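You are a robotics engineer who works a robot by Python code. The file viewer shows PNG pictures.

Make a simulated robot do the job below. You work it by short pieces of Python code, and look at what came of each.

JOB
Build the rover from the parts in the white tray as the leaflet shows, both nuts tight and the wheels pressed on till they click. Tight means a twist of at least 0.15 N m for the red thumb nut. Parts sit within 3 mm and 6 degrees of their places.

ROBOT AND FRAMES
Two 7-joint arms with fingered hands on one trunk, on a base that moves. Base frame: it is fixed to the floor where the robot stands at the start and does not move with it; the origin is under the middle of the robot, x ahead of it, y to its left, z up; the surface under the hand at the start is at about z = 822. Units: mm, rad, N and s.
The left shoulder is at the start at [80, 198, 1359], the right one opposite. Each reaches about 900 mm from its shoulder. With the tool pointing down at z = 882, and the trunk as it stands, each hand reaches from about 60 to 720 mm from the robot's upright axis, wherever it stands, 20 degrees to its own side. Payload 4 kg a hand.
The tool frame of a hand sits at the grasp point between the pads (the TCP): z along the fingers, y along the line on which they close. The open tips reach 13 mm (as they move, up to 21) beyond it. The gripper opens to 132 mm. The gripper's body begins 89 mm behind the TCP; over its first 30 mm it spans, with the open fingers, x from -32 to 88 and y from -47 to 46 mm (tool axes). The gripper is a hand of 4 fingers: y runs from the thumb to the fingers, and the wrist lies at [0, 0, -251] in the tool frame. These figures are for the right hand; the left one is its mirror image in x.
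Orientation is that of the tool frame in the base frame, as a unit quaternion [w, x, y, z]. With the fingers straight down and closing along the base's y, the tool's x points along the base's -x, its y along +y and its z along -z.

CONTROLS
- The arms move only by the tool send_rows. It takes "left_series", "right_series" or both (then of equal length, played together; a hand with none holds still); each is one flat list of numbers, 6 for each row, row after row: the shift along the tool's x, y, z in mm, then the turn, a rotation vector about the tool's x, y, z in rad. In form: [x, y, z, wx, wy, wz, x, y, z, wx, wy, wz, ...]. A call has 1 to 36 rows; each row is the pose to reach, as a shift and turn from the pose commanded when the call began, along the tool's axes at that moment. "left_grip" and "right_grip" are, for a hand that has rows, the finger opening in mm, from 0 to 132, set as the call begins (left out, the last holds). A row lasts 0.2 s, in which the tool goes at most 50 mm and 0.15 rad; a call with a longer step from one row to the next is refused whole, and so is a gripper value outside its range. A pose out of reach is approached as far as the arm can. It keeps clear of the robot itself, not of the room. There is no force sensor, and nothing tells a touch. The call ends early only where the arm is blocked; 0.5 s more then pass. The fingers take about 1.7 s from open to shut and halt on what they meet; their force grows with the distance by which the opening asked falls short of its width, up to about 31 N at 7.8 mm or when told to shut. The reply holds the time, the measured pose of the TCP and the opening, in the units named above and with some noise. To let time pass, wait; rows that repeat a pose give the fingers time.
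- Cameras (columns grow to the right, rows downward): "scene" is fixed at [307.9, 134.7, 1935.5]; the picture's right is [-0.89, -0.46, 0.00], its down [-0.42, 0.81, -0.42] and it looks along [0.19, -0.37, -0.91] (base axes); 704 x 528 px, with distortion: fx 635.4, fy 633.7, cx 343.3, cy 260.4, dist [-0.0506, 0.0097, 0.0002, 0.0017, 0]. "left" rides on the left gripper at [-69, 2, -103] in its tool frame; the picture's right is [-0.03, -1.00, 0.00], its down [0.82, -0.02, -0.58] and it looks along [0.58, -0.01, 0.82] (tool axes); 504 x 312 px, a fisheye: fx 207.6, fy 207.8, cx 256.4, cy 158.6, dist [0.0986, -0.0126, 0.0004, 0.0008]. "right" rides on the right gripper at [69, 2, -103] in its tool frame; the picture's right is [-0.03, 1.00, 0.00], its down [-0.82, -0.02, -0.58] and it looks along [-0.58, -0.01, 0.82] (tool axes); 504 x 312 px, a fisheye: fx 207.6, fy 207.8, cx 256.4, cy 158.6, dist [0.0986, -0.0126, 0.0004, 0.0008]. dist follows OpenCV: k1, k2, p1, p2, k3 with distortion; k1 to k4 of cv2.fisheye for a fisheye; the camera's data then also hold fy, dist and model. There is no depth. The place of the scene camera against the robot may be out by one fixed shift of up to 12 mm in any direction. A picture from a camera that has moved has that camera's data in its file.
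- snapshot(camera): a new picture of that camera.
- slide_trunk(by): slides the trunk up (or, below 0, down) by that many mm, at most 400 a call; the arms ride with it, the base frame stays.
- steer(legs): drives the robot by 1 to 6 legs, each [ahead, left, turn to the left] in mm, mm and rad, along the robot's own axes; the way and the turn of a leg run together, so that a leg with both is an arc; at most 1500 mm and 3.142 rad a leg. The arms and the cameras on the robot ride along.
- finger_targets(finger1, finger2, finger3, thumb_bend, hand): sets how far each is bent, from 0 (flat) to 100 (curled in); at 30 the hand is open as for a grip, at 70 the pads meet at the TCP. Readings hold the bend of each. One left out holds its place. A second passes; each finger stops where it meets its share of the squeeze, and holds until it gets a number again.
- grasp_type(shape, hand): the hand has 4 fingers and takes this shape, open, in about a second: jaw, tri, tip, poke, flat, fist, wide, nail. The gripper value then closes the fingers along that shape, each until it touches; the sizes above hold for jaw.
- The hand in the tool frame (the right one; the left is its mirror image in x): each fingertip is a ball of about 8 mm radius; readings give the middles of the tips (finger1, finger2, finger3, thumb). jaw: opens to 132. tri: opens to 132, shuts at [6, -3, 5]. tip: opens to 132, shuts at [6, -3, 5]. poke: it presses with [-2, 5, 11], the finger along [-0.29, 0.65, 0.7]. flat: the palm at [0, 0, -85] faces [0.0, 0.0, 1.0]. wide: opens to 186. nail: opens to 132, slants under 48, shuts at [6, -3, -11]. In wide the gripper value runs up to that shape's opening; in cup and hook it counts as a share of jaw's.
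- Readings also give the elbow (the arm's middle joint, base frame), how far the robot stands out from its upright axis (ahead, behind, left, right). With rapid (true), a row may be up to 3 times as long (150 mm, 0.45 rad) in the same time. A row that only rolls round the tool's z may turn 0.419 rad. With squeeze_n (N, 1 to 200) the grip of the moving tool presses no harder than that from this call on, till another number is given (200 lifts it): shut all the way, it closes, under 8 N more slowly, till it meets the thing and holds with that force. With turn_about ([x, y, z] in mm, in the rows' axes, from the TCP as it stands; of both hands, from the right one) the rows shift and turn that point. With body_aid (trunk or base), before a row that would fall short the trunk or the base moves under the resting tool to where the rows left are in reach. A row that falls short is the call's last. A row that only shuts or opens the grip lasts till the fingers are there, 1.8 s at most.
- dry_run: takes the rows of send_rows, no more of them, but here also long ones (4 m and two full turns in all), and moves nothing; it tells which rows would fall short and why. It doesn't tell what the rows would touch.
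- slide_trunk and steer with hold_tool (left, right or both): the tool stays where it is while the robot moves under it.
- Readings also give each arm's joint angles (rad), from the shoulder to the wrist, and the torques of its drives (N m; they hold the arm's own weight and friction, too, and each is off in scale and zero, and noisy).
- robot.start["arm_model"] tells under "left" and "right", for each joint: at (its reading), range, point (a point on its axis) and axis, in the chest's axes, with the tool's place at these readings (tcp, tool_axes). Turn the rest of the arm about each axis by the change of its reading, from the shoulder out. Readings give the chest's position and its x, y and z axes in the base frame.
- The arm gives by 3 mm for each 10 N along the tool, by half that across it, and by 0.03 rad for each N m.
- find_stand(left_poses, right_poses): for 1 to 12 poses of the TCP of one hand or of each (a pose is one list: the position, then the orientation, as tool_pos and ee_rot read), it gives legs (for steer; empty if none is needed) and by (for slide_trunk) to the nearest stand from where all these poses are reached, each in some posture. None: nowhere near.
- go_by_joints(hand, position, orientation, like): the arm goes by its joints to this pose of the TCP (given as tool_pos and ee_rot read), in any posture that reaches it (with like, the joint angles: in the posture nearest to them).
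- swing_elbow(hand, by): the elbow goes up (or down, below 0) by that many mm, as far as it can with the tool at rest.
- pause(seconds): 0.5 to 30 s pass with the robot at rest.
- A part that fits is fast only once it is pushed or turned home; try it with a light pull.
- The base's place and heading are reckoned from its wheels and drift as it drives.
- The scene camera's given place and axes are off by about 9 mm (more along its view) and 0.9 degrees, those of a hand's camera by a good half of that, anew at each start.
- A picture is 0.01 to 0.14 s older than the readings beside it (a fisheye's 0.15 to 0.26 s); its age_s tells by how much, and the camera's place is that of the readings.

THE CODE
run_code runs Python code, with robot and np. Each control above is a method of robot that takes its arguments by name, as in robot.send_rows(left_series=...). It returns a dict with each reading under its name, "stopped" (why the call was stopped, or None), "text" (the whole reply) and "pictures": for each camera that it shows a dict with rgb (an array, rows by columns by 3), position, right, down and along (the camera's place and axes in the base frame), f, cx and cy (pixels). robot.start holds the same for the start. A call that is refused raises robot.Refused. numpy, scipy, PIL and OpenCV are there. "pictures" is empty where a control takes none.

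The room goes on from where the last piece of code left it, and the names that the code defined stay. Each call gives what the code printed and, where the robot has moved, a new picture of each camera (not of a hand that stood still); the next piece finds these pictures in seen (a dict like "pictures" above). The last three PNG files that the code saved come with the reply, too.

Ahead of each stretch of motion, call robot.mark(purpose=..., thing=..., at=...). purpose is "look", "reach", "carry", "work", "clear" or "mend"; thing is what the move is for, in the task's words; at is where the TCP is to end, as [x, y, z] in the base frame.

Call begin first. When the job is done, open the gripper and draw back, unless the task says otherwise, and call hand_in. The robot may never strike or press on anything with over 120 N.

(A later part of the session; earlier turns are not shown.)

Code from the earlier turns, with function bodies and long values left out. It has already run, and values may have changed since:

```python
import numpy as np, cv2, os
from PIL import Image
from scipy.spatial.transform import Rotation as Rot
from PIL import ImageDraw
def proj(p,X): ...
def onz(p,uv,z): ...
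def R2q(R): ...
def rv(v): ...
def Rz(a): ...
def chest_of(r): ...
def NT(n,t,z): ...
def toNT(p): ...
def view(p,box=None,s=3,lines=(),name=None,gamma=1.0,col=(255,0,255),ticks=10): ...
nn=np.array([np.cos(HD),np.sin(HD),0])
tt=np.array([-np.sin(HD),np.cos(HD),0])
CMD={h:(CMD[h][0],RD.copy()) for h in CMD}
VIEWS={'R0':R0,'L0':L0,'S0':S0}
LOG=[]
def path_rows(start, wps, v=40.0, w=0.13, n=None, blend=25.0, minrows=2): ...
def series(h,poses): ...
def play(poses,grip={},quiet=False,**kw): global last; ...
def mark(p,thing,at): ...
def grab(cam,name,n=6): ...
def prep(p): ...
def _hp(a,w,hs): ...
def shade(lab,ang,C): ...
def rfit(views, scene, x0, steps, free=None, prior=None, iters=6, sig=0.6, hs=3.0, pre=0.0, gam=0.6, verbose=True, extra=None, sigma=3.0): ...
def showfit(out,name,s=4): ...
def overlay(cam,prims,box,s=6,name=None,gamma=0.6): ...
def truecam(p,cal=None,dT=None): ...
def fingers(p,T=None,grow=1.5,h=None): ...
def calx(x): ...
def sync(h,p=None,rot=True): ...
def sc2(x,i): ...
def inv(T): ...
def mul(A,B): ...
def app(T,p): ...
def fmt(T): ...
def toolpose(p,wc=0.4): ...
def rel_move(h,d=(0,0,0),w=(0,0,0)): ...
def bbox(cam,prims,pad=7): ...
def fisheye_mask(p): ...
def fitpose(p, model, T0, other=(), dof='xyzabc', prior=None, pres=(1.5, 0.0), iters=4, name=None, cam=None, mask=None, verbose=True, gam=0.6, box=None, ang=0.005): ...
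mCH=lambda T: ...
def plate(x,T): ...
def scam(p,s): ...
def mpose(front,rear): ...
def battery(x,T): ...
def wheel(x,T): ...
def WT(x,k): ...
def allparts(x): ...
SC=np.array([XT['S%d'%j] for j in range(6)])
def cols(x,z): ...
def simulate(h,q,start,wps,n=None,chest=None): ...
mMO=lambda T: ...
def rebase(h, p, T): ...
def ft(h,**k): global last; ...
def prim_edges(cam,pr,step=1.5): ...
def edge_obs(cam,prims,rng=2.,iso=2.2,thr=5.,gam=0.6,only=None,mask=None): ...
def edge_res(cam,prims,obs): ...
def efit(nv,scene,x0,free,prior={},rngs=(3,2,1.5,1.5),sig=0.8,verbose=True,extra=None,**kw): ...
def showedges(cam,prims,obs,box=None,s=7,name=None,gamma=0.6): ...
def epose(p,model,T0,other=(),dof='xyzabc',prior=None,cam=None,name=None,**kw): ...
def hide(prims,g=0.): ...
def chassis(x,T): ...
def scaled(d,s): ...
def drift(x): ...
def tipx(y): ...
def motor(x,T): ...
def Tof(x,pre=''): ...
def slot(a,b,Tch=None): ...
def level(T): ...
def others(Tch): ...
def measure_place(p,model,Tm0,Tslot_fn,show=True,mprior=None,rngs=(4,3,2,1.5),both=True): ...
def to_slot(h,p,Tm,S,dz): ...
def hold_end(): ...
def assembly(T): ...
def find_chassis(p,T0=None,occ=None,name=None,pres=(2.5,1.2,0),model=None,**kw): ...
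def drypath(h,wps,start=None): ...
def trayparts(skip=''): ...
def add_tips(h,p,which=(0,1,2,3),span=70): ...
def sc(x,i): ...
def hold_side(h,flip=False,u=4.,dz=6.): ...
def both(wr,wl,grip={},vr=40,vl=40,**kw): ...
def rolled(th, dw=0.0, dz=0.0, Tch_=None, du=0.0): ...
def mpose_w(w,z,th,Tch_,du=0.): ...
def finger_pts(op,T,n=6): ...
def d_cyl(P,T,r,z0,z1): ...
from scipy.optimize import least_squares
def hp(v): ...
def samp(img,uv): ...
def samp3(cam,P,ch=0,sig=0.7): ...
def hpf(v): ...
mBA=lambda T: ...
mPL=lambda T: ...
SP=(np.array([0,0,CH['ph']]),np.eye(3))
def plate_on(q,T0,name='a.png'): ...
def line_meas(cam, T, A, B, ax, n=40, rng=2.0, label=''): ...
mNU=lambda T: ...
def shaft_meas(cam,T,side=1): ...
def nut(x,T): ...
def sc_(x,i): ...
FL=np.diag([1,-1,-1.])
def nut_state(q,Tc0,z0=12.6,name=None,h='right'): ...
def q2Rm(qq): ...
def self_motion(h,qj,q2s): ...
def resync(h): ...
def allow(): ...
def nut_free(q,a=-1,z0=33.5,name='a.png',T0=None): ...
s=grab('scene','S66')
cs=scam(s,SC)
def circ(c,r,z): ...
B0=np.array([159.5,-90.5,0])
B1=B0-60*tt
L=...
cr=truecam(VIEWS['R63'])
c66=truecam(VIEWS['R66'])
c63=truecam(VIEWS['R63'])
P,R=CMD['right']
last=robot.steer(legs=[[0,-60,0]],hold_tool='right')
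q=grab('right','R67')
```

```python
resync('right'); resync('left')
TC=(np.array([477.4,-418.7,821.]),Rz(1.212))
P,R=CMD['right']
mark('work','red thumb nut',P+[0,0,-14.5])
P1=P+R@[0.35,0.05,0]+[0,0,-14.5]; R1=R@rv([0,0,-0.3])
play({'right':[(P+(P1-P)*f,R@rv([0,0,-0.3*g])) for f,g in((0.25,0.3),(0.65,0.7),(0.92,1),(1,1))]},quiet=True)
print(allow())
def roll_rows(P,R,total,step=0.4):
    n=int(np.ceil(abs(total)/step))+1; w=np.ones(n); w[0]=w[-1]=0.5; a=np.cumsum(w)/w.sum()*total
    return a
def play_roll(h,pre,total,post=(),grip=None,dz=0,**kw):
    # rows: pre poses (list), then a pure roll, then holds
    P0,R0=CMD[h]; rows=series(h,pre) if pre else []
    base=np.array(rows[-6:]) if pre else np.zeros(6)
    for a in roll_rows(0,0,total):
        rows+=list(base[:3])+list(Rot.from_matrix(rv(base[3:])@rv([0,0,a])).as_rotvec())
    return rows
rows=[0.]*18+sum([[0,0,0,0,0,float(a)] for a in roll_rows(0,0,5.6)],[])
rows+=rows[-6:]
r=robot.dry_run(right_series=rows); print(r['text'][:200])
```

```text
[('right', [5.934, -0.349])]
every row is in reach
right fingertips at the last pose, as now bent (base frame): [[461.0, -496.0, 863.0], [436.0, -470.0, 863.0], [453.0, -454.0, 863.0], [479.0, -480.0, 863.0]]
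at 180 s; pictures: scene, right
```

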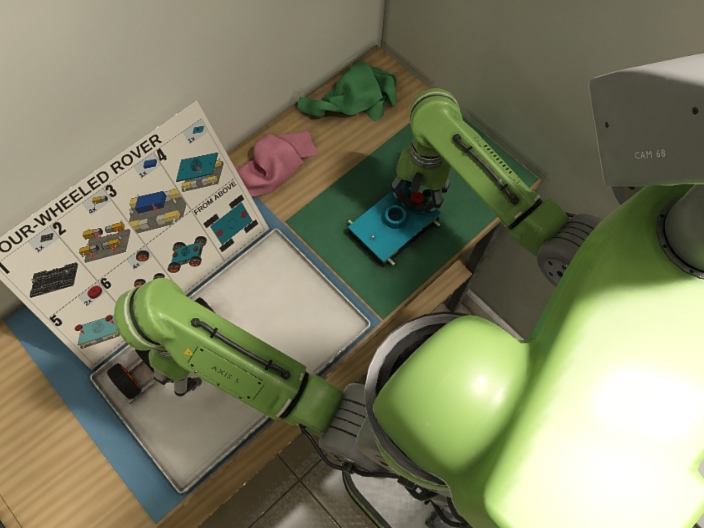

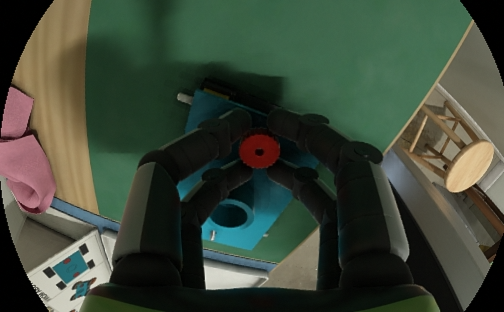

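```python
def stroke(h,total,grip=None,pre=3,step=0.4,dz=0.,hold=1,**kw):
    P,R=CMD[h]; ps=[(P,R)]*pre
    if dz: ps+=[(P+[0,0,dz],R@rv([0,0,0.1*np.sign(total)]))]; P,R=ps[-1]; total-=0.1*np.sign(total)
    ps+=[(P,R@rv([0,0,a])) for a in roll_rows(0,0,total,step)]; ps+=[ps[-1]]*hold
    return play({h:ps},{} if grip is None else {h:grip},**kw)
stroke('right',5.6,grip=0,pre=4,dz=-0.3,squeeze_n=20)
print(allow())
q=grab('right','R68'); print(last['right_fingertips'],last['right_joint torques'])
Tn,Tc_=nut_state(q,TC,name='a.png')
view(q,(205,95,315,195),10,name='b.png',gamma=0.6)
```

```text
right NT [ 587.  -297.8  867. ] err [-0.3  0.7 -1.1] rot [-0.004  0.007  0.001] open 0.0 q [ 0.01 -0.84  1.68  0.7   0.6  -1.87  2.63]
t 185.0 stopped None chest z 1362.0
[('right', [0.349, -5.934])]
[[18.0, 3.7, 4.2], [-18.0, 2.2, 3.5], [-18.0, -2.8, 3.4], [19.1, -3.5, 3.9]] [0.17, 5.2, 12.67, 6.04, 0.11, -0.18, 0.06]
nut in tool [ 0.    0.17 12.8 ] nut in chassis [-59.5    1.68  32.62] tool [-59.31   1.52  45.42] chassis [ 478.06  -418.86   821.7      1.225    0.       0.   ]
at 185 s; pictures: scene, right, a.png, b.png
```

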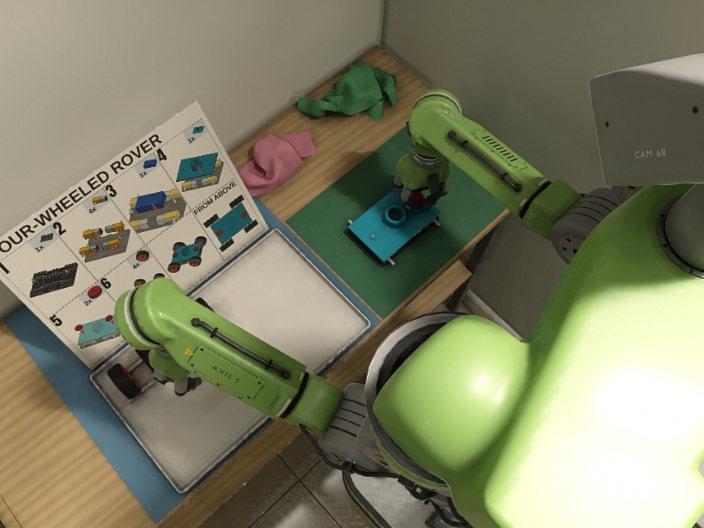

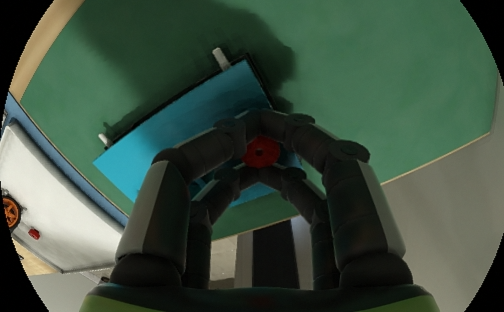

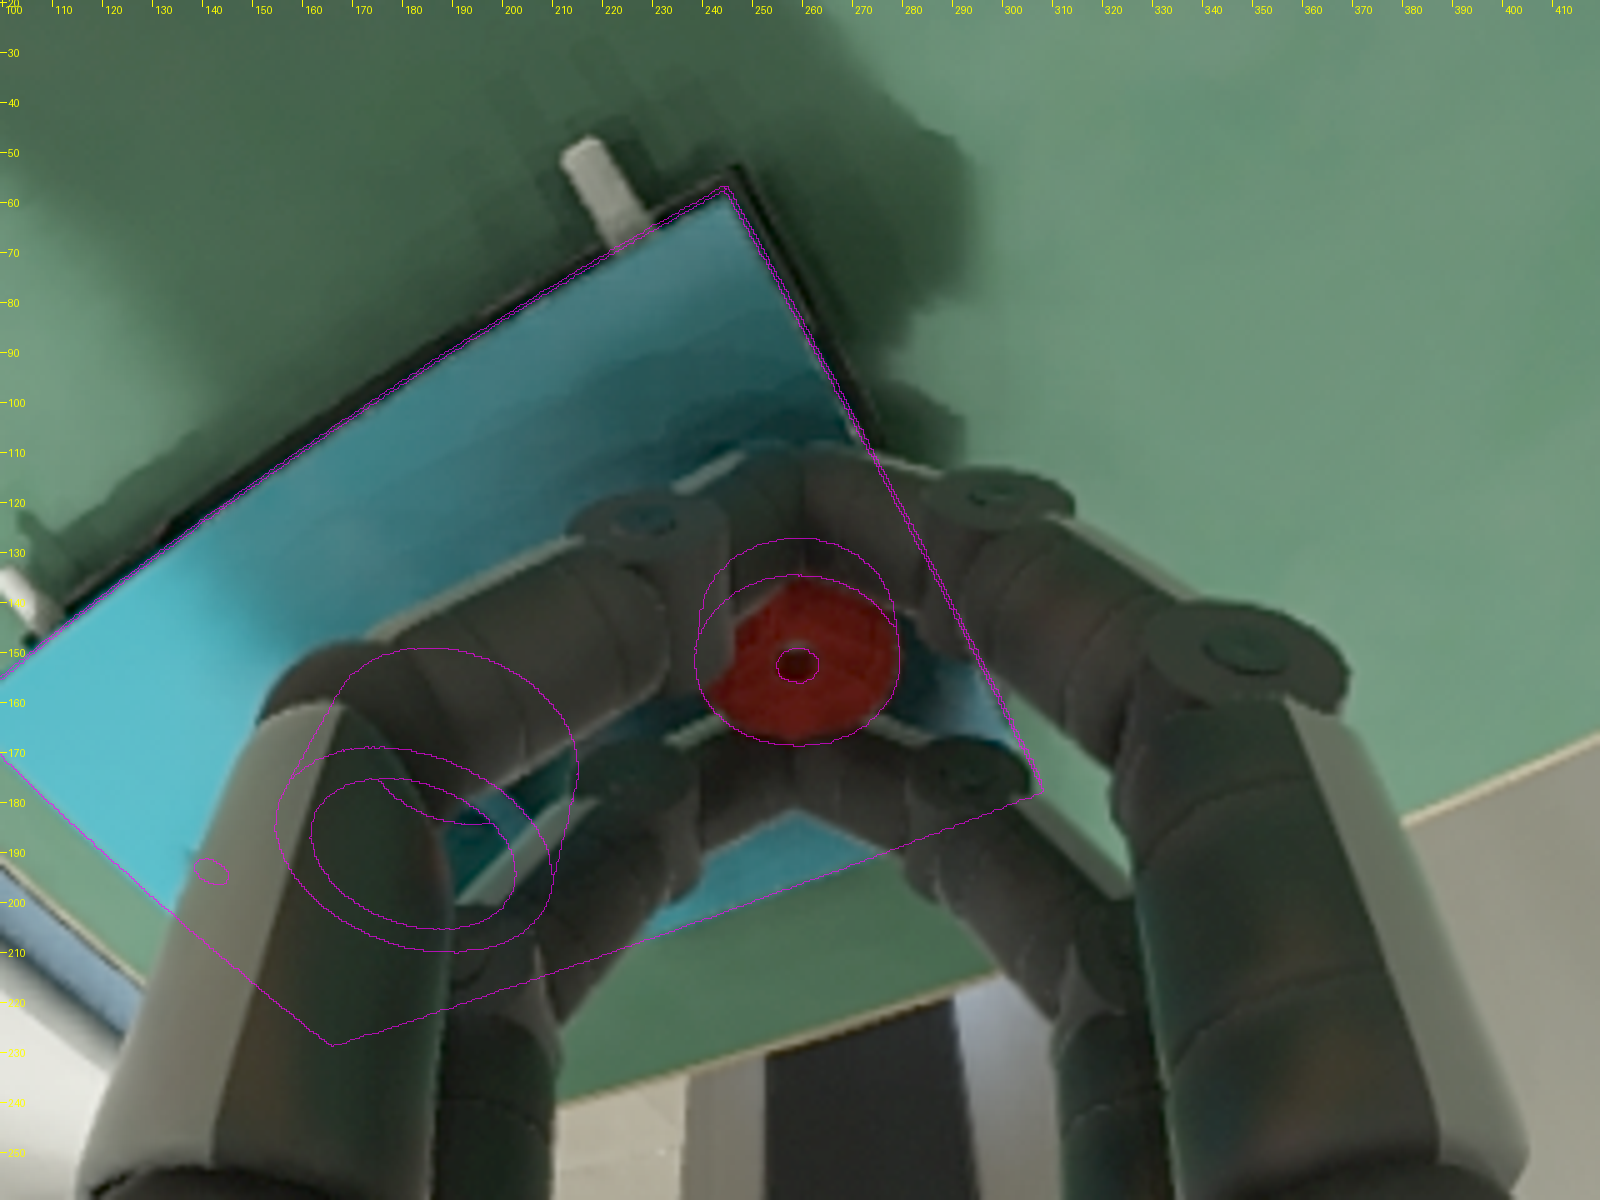

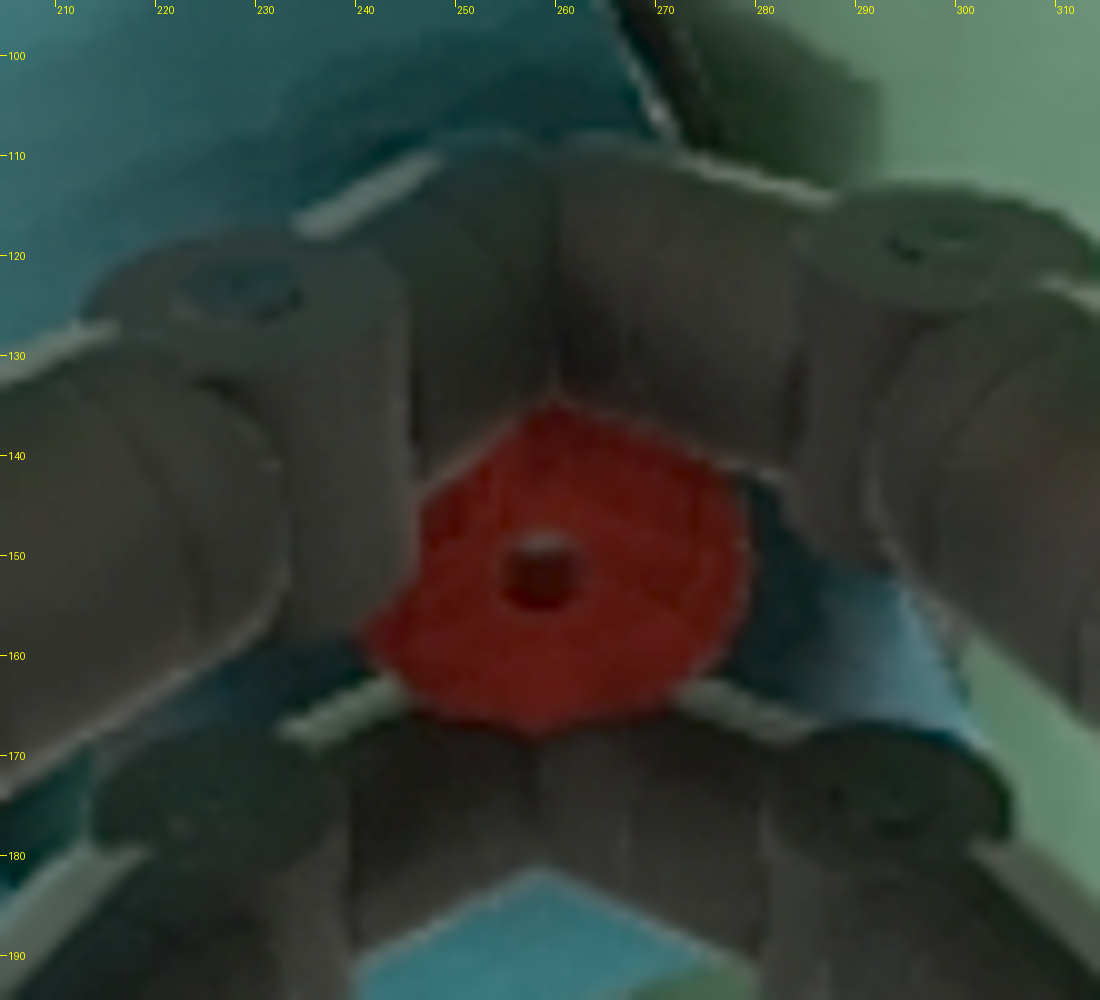

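```python
P,R=CMD['right']
play({'right':[(P,R@rv([0,0,0.15])),(P,R@rv([0,0,0.28]))]},quiet=True)
def back(h,total,rise=8.,op=8,hold=0,**kw):
    P,R=CMD[h]; up=np.array([0,0,rise])
    ps=[(P,R),(P+up*0.1,R),(P+up*0.6,R),(P+up,R@rv([0,0,-0.1]))]
    ps+=[(P+up,R@rv([0,0,-0.1-a])) for a in roll_rows(0,0,total-0.1)]; ps+=[ps[-1]]*hold
    return play({h:ps},{h:op},**kw)
back('right',5.7,hold=2)
print(allow())
q=grab('right','R69'); Tn,Tc_=nut_free(q)
view(q,(205,85,315,185),10,name='b.png',gamma=0.5)
```

```text
right NT [ 587.7 -298.4  876.3] err [0.4 0.1 0.2] rot [-0.003  0.003 -0.005] open 7.8 q [ 0.01 -0.42  0.8   1.52  0.94 -2.44 -2.44]
t 191.5 stopped None chest z 1359.3
[('right', [5.76, -0.698])]
edge rms [(240, 0.2)] x=0.1745±0.35  y=-1.564±0.1  z=0.7469±0.3  a=-0.003212±0.0026  b=-0.001083±0.003  c=-0.008547±0.0021
edge rms [(50, 0.4)] x=-0.006248±0.19  y=0.1162±0.13  z=0.7506±0.38
nut in chassis [-60.31  -0.08  34.25] tool [-59.22   0.56  54.17] nut in tool [ 1.19 -0.41 19.92] chassis [ 478.93   -419.09    821.75      1.2088    0.        0.    ]
at 191 s; pictures: scene, right, a.png, b.png
```

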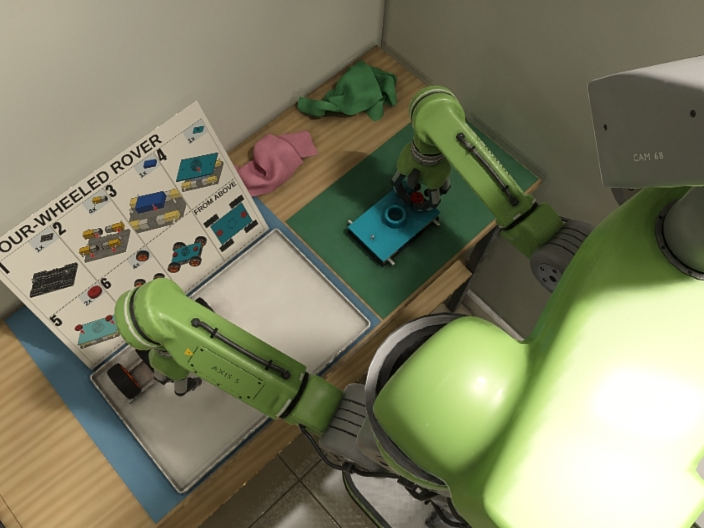

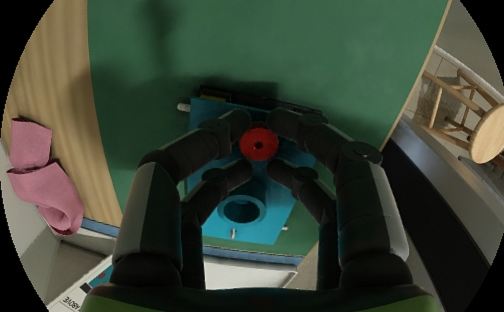

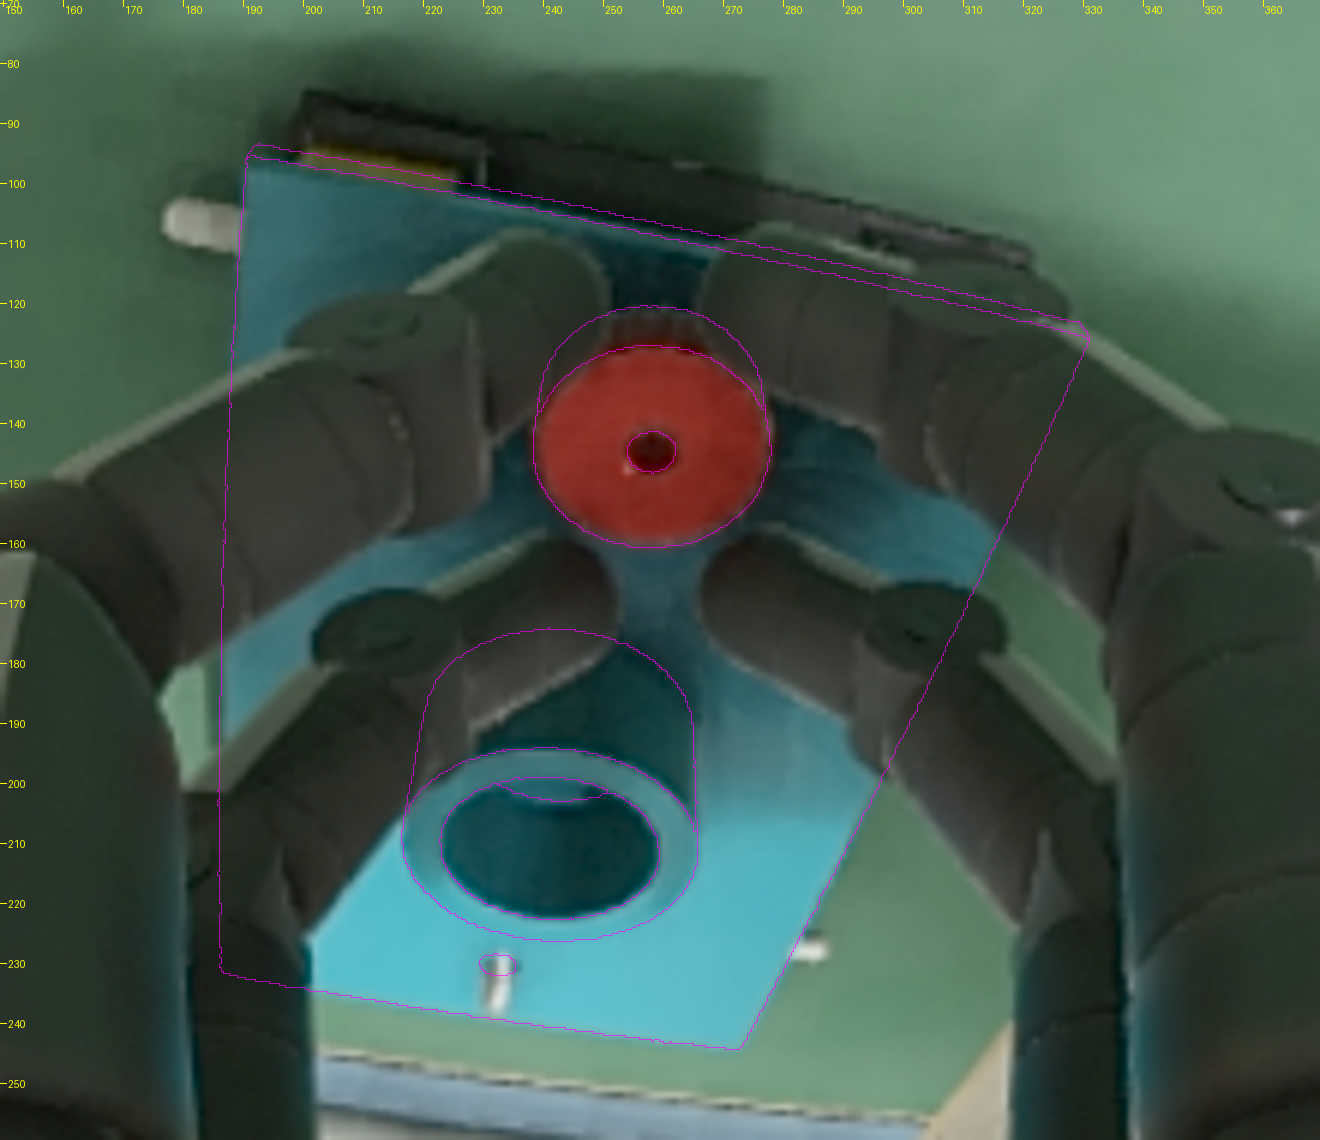

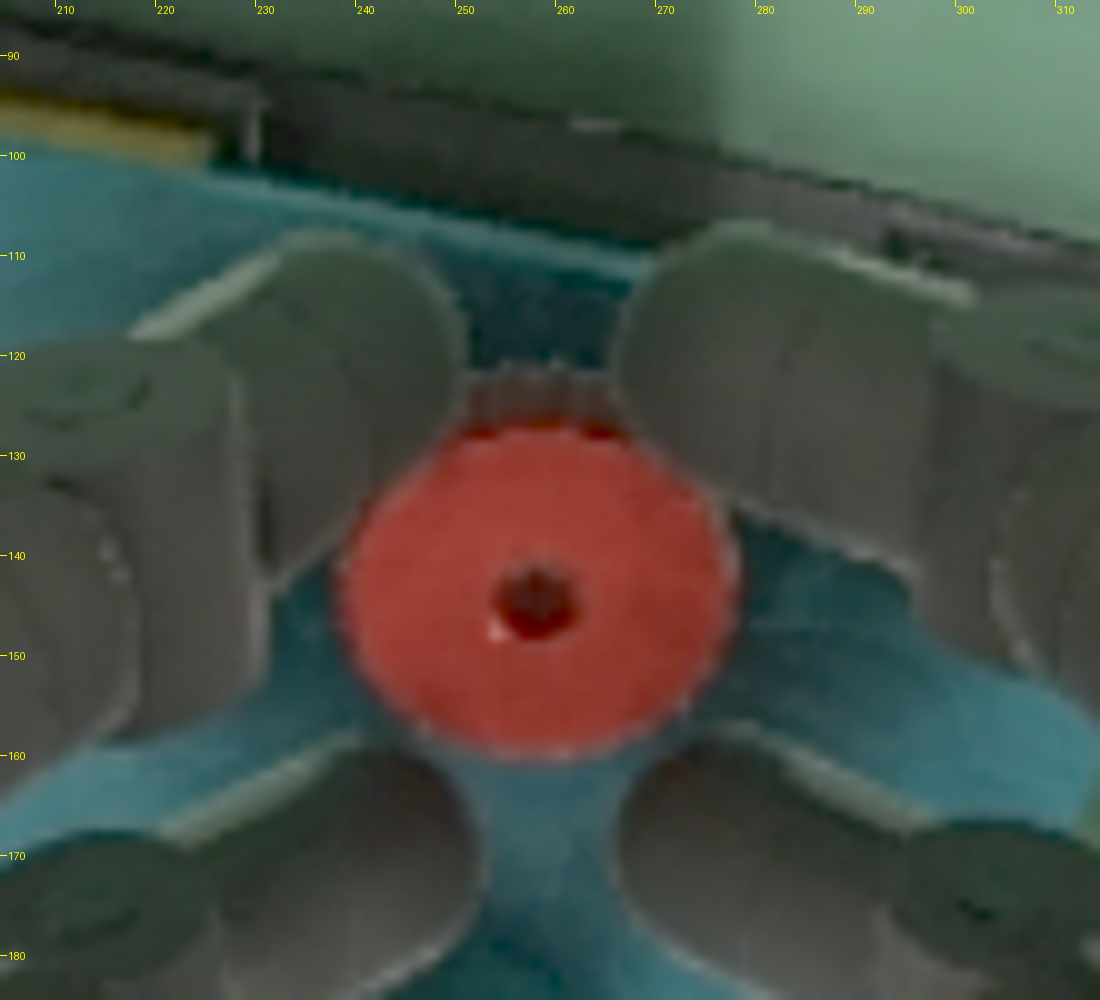

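```python
def unwrap_nut(q,Tn,r0=9,r1=16,z=13.):
    cam=truecam(q); Tt=toolpose(q); c=app(Tn,np.array([0,0,z]))
    a=np.radians(np.arange(-180,180,0.5)); rr=np.arange(r0,r1,0.1)
    Pw=c+ (rr[:,None,None]*(np.cos(a)[None,:,None]*Tt[1][:,0]+np.sin(a)[None,:,None]*Tt[1][:,1]))
    v=samp(prep(cam),proj(cam,Pw.reshape(-1,3)).reshape(len(rr),len(a),2))
    return np.clip(255*(np.clip(v,0,255)/255)**0.55,0,255).astype(np.uint8)
ims=[]
for nm,z0 in(('R60',12.6),('R61',12.6),('R62',12.6),('R63',12.6),('R65',13.5),('R66',21.3),('R67',27.5),('R68',12.6),('R69',21.5)):
    qq=VIEWS[nm]; Tn_=epose(qq,mNU,mul(toolpose(qq),(np.array([0,0.,z0]),FL)),fingers(qq,grow=0.),dof='xy',rngs=(5,4,3,2,1.5),verbose=False)
    im=unwrap_nut(qq,Tn_); I=Image.fromarray(im).resize((1440,100)); ImageDraw.Draw(I).text((3,3),nm,fill=(255,255,0)); ims.append(np.array(I))
Image.fromarray(np.concatenate(ims,0)).save('a.png')
ims=[]
for nm,box in(('R50',(404,125,444,165)),('R51',(420,142,460,182)),('R58',(448,35,488,75)),('R52',(448,163,488,203)),('R54',(456,175,496,215)),('L44',(233,225,273,265)),('L43',(238,210,278,250)),('R51',(264,205,304,245))):
    ims.append(np.array(view(VIEWS[nm],box,9,gamma=0.7)))
Image.fromarray(np.concatenate([np.concatenate(ims[:4],1),np.concatenate(ims[4:],1)],0)).save('b.png')
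```

```text
at 191 s; pictures: a.png, b.png
```

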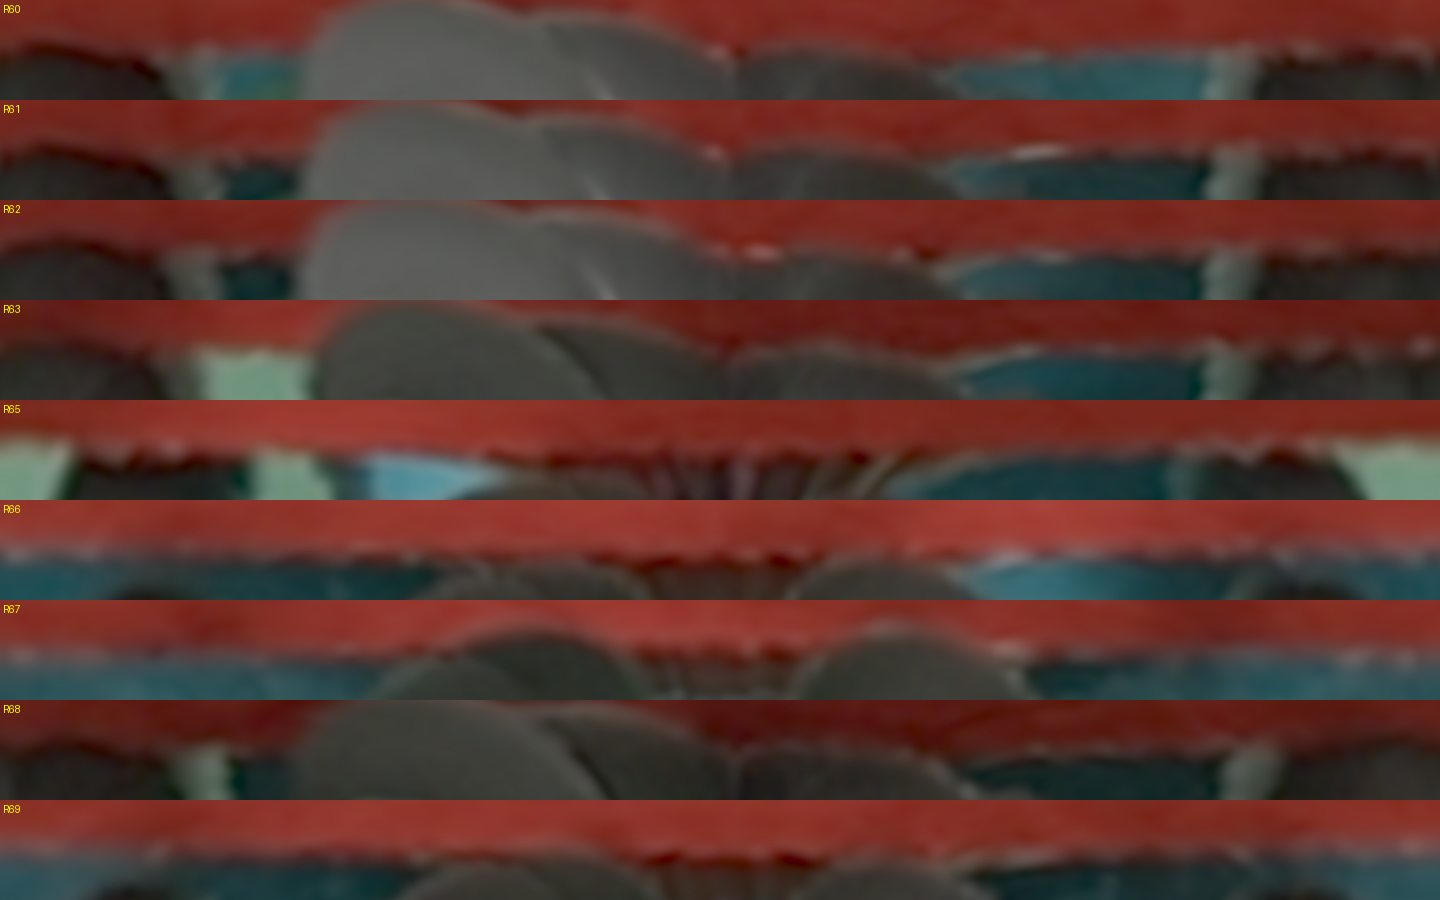

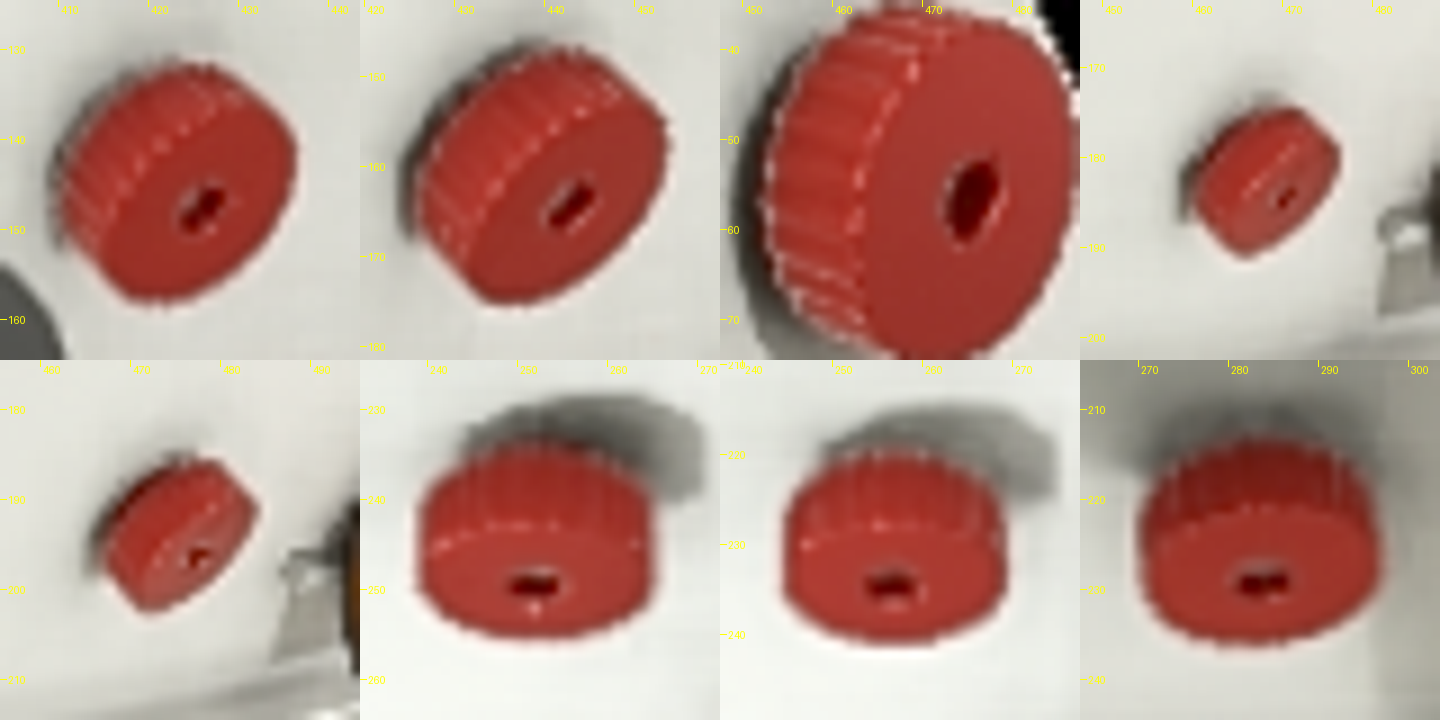

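```python
def patch(q,T,c,half,step=0.25,ch=None):
    cam=truecam(q); gx_,gy_=np.meshgrid(np.arange(-half[0],half[0],step),np.arange(-half[1],half[1],step),indexing='ij')
    Pm=np.stack([gx_+c[0],gy_+c[1],np.full(gx_.shape,c[2])],-1)
    uv=proj(cam,Pm.reshape(-1,3)@T[1].T+T[0]).reshape(gx_.shape+(2,))
    v=samp(prep(cam),uv); return v
def pshift(qa,Ta_,qb,Tb_,c,half,f):
    A_=f(patch(qa,Ta_,c,half)); A_=(A_-A_.mean())/A_.std()
    def res(x):
        B_=f(patch(qb,Tb_,(c[0]+x[0],c[1]+x[1],c[2]),half)); B_=(B_-B_.mean())/B_.std(); return (A_-B_).ravel()
    r=least_squares(res,np.zeros(2),jac=lambda x:np.stack([(res(x+e*0.1)-res(x-e*0.1))/0.2 for e in np.eye(2)],1)); return r.x.round(2),round(np.sqrt(np.mean(r.fun**2)),2)
def plate_frame(qq,a=-1):
    Tn0=mul(TC,(np.array([a*60.3,-0.2,33.5]),np.eye(3)))
    Tp=epose(qq,mPL,mul(TC,SP),fingers(qq)+hide(mNU(Tn0),2),prior=dict(b=0.005,c=0.005),rngs=(6,4,3,2,1.5),verbose=False); return mul(Tp,inv(SP))
PF={nm:plate_frame(VIEWS[nm]) for nm in('R66','R67','R69')}
red=lambda v:v[...,0]; redness=lambda v:(v[...,0]-v[...,1])/(v.sum(-1)+20)
def compare(a,b,zn=47.):
    for lab,c,half,f in(('hole',(-60.3,0,zn),(6,6),red),('nutfar',(-52,0,zn),(8,9),redness),('knob',(0,0,53.6),(17,17),lambda v:v[...,1]),('stud',(60,0,38),(9,6),red),('shaft',(-62.3,-59,16),(7,7),red),('chedge',(-77.7,-40,2),(5,14),lambda v:v[...,1])):
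        print(a,b,lab,*pshift(VIEWS[a],PF[a],VIEWS[b],PF[b],c,half,f))
compare('R66','R67'); compare('R66','R69')
```

```text
R66 R67 hole [ 0.53 -0.32] 0.34
R66 R67 nutfar [ 0.39 -0.23] 0.18
R66 R67 knob [-0.28 -0.05] 0.33
R66 R67 stud [0.03 0.49] 0.15
R66 R67 shaft [1.21 0.21] 0.15
R66 R67 chedge [ 1.32 -0.01] 0.2
R66 R69 hole [ 0.14 -0.23] 0.33
R66 R69 nutfar [-0.15 -0.3 ] 0.17
R66 R69 knob [-0.23  0.02] 0.42
R66 R69 stud [0.41 0.36] 0.16
R66 R69 shaft [1.28 0.18] 0.24
R66 R69 chedge [1.02 0.45] 0.29
at 191 s; pictures: none, as the robot has not moved
```

```python
ql=VIEWS['L67']
N1=epose(ql,mNU,(NT(614,206,826),np.eye(3)),fingers(ql),dof='xy',rngs=(8,6,4,3,2,1.5),verbose=False); print(toNT(N1[0]))
RNL=cols(nn,[0,0,-1])
def down_rows(h,d,roll=0.):
    P,R=CMD[h]; return [(P+d*f,R@rv([0,0,roll*g])) for f,g in((0.35,0.35),(0.8,0.8),(1,1))]
def stroke_rows(P,R,total,pre=4,dz=-0.4,hold=0):
    ps=[(P,R)]*pre+[(P+[0,0,dz],R@rv([0,0,0.12]))]; P,R=ps[-1]
    ps+=[(P,R@rv([0,0,a])) for a in roll_rows(0,0,total-0.12)]; return ps+[ps[-1]]*hold
def back_rows(P,R,total,rise=8.,hold=0):
    up=np.array([0,0,rise]); ps=[(P,R),(P+up*0.1,R),(P+up*0.6,R),(P+up,R@rv([0,0,-0.1]))]
    ps+=[(P+up,R@rv([0,0,-0.1-a])) for a in roll_rows(0,0,total-0.1)]; return ps+[ps[-1]]*hold
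P,R=CMD['right']
play({'right':down_rows('right',R@[0.7,-0.3,0]+[0,0,-7.2],-0.2)},quiet=True)
a=stroke_rows(*CMD['right'],5.9)
Tl=(N1[0]+[0,0,34],RNL)
b=path_rows(CMD['left'],[(Tl[0]+[0,0,25],RNL),Tl],n=12)
b=[CMD['left']]*(len(a)-len(b)-3)+b
play({'right':a,'left':b},{'right':0},squeeze_n=20)
print(allow())
q=grab('right','R70'); print(last['right_fingertips'],last['right_joint torques'])
Tn,Tc_=nut_state(q,TC)
ql=grab('left','L70')
N1=epose(ql,mNU,N1,fingers(ql),dof='xy',rngs=(6,4,3,2,1.5),name='a.png')
print(toNT(N1[0]),'in tool',mul(inv(toolpose(ql)),N1)[0])
```

```text
[614.25625722 206.04238408 826.        ]
right NT [ 587.7 -298.3  868.5] err [-0.1  0.8  0. ] rot [-0.003  0.003 -0.001] open 0.2 q [ 0.01 -0.78  1.52  0.87  0.65 -1.99  2.97]
left NT [613.6 207.8 859.2] err [-0.7  1.8 -0.8] rot [ 0.002 -0.     0.003] open 23.3 q [ 0.29 -0.44  1.08  1.1   0.75 -2.17 -1.1 ]
t 197.5 stopped None chest z 1358.6
[('left', [2.094, -4.189]), ('right', [0.0, -6.283])]
[[17.4, 2.2, 3.8], [-18.4, 3.6, 5.1], [-18.2, -2.5, 3.8], [19.0, -3.7, 4.8]] [0.23, 6.14, 12.08, 6.29, 0.0, 0.0, 0.05]
nut in tool [ 0.    0.15 14.41] nut in chassis [-61.51   0.92  32.38] tool [-61.38   0.77  46.79] chassis [ 479.25   -417.69    821.34      1.2207    0.        0.    ]
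edge rms [(65, 0.58)] x=-0.3305±0.17  y=0.7834±0.14
[613.68651283 206.67347903 826.        ] in tool [ 0.03711853  0.74601701 33.34643792]
at 198 s; pictures: scene, right, left, a.png
```

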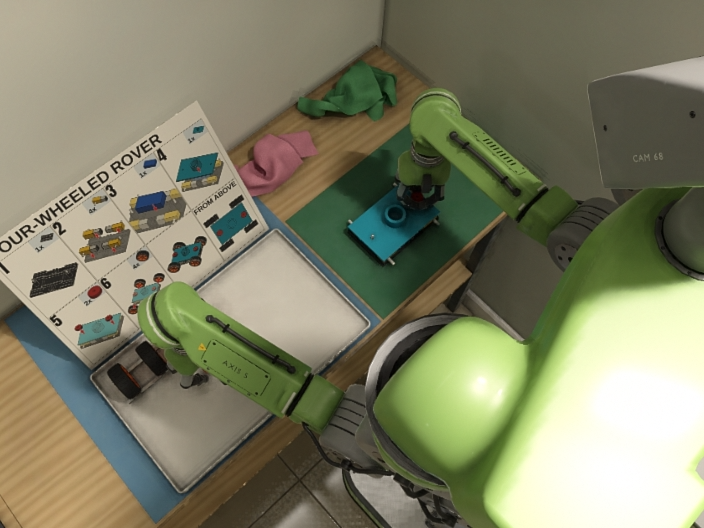

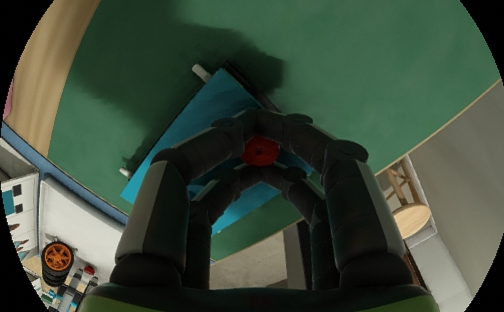

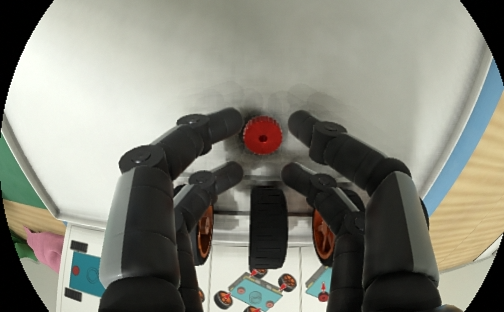

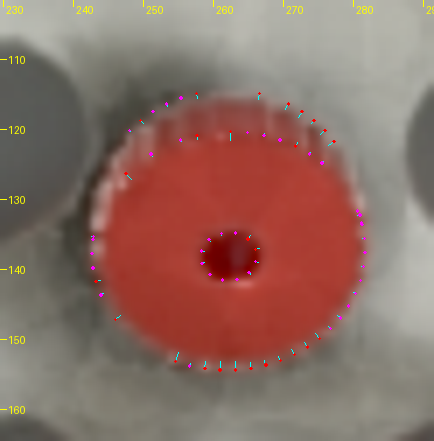

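```python
a=back_rows(*CMD['right'],5.9,hold=1)
Cl=rel_move('left',(0.0,0.5,20.6))
b=path_rows(CMD['left'],[Cl],n=6)
b=[CMD['left']]*(len(a)-len(b)-2)+b
play({'right':a,'left':b},{'right':8})
q=grab('right','R71'); Tn,Tc_=nut_free(q,z0=33)
PF['R71']=plate_frame(q); compare('R69','R71',zn=46.5)
ql=grab('left','L71')
N1=epose(ql,mNU,N1,fingers(ql,grow=0),dof='xy',rngs=(6,4,3,2,1.5),name='b.png')
print(toNT(N1[0]),'in tool',mul(inv(toolpose(ql)),N1)[0],last['left_joint torques'])
```

```text
right NT [ 587.3 -299.1  875.6] err [-0.4  0.  -0.9] rot [-0.004  0.002  0.006] open 7.8 q [ 0.01 -0.44  0.84  1.48  0.92 -2.42 -2.66]
left NT [614.1 206.3 840.4] err [-0.2  0.8  1. ] rot [ 0.004 -0.001  0.003] open 25.1 q [ 0.29 -0.41  1.03  1.08  0.71 -2.1  -1.14]
t 202.9 stopped None chest z 1358.6
edge rms [(188, 0.18)] x=-0.8042±0.46  y=-0.6158±0.16  z=1.147±0.37  a=-0.0004468±0.003  b=0.001664±0.0032  c=-0.007201±0.0025
edge rms [(54, 0.23)] x=-0.03538±0.18  y=0.1474±0.12  z=0.5179±0.36
nut in chassis [-60.34  -0.05  33.52] tool [-59.26   0.33  53.96] nut in tool [ 1.12  0.1  20.44] chassis [ 477.69   -419.67    822.15      1.2115    0.        0.    ]
R69 R71 hole [-0.5  -0.01] 0.23
R69 R71 nutfar [-0.46  0.01] 0.12
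R69 R71 knob [0.08 0.4 ] 0.73
R69 R71 stud [ 0.76 -0.37] 0.41
R69 R71 shaft [0.18 0.68] 0.31
R69 R71 chedge [-0.4   0.52] 0.26
edge rms [(69, 0.61)] x=0.4103±0.13  y=-0.2334±0.13
[614.15079652 206.58799563 826.        ] in tool [ 0.16418275  0.10062434 13.9432987 ] [-2.82, 7.38, 9.59, 6.64, 0.39, 0.92, 0.33]
at 203 s; pictures: scene, right, left, a.png, b.png
```

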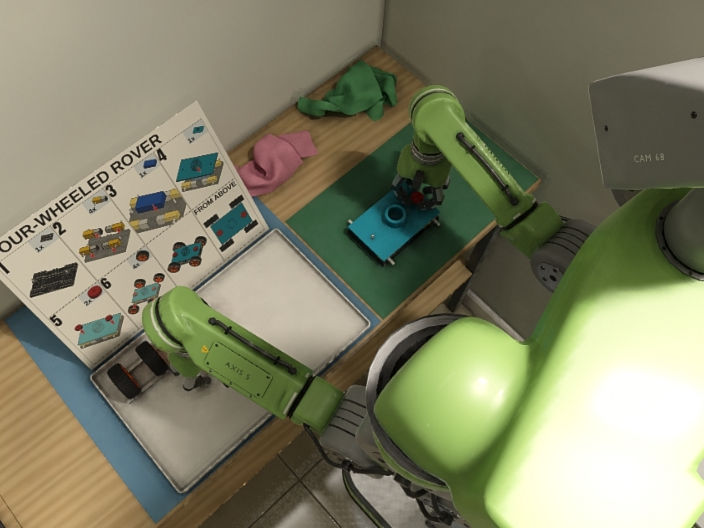

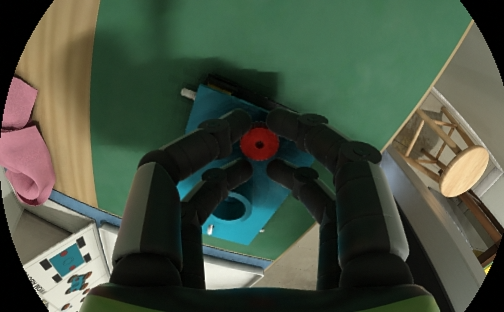

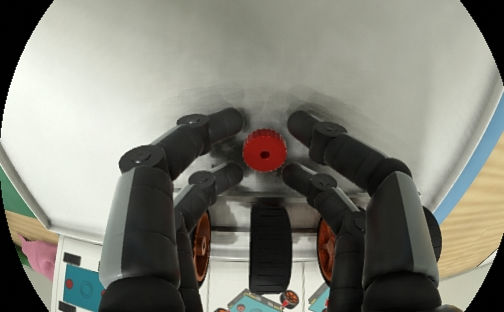

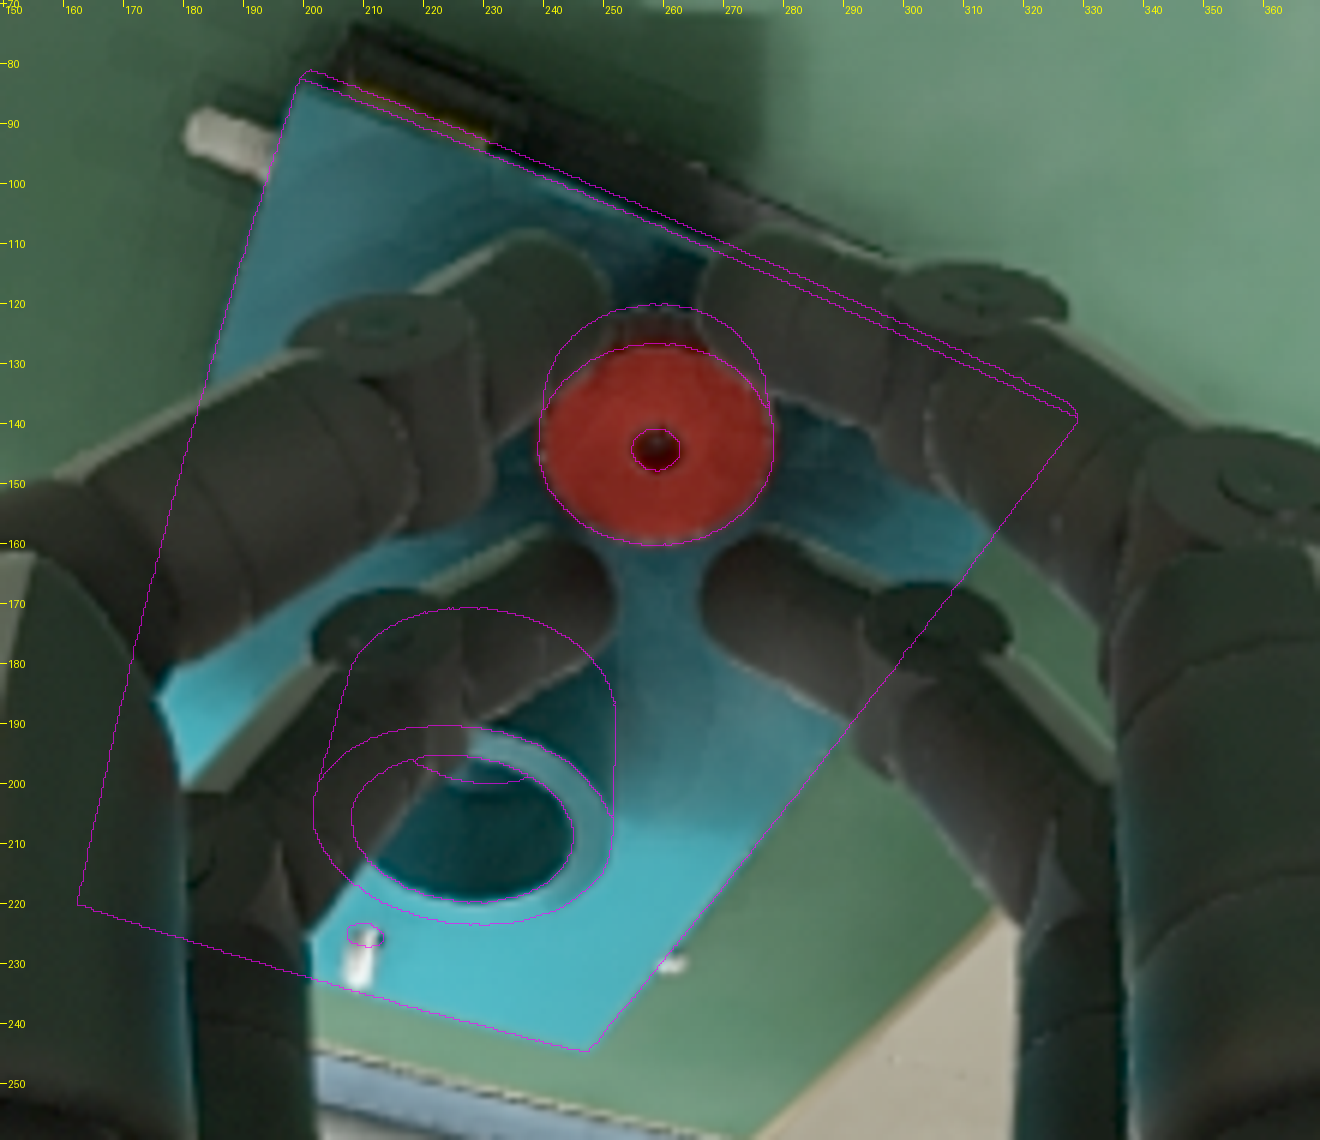

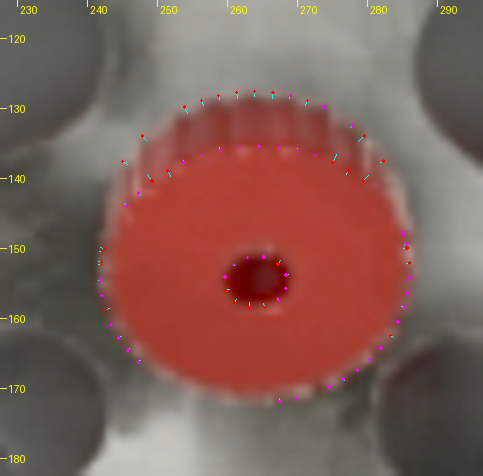

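```python
P,R=CMD['right']
Cl=rel_move('left',(0,0,-0.8))
a=[CMD['right']]*2+down_rows('right',R@[0.6,0.1,0]+[0,0,-7.2])
play({'right':a,'left':[Cl]*5},{'left':0},squeeze_n=20)
TC=(np.array([478.0,-419.0,821.]),Rz(1.212))
def block_pose(T,lean=np.radians(25),gap=1.5):
    u,v=T[1][:,0],T[1][:,1]; R=cols(-v,-u*np.sin(lean)+np.array([0,0,-np.cos(lean)]))
    ball=app(T,np.array([68,-(50.1+7.5+gap),30.5])); return (ball-R@[-18,0,4],R)
BL=block_pose(TC); print(toNT(BL[0]))
P0,R0=CMD['left']
wl=[(P0+[0,0,20],R0),(NT(610,170,895),R0),(NT(615,60,900),R0),(BL[0]+[0,0,45]+8*nn+10*tt,BL[1]),(BL[0]+[0,0,16]+5*nn,BL[1])]
a=stroke_rows(*CMD['right'],5.9,hold=1)
b=path_rows(CMD['left'],wl,n=len(a)-3); b=[CMD['left']]+b+[b[-1]]*2
r=robot.dry_run(right_series=series('right',a),left_series=series('left',b)); print(r['text'][:300])
ql=grab('left','L72'); view(ql,(205,95,315,195),10,name='b.png',gamma=0.6); print(last['left_fingertips'])
```

```text
right NT [ 588.8 -300.   869.7] err [ 0.9 -0.4  0.4] rot [-0.003  0.003  0.003] open 7.8 q [ 0.01 -0.43  0.82  1.48  0.9  -2.4  -2.69]
left NT [613.5 205.8 839.8] err [-0.7  0.3 -0.4] rot [ 0.002 -0.     0.003] open 0.0 q [ 0.29 -0.41  1.03  1.09  0.71 -2.1  -1.14]
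t 206.0 stopped None chest z 1358.6
[ 667.93642    -170.65109678  855.12523115]
right hand would fall short: row 14, 15, 16, 17, 18, 19, 20 (row 14: joint 7 at its end (1 is at the shoulder); short by 2.0 mm and 2.304 rad; another posture of the arm reaches the last pose; with body_aid the robot looks for a place from which the rows are in reach)
left fingertips at the last pos
[[-18.1, 3.7, 3.9], [17.9, 2.8, 4.5], [17.9, -2.6, 3.2], [-18.8, -2.3, 3.7]]
at 206 s; pictures: scene, right, left, b.png
```

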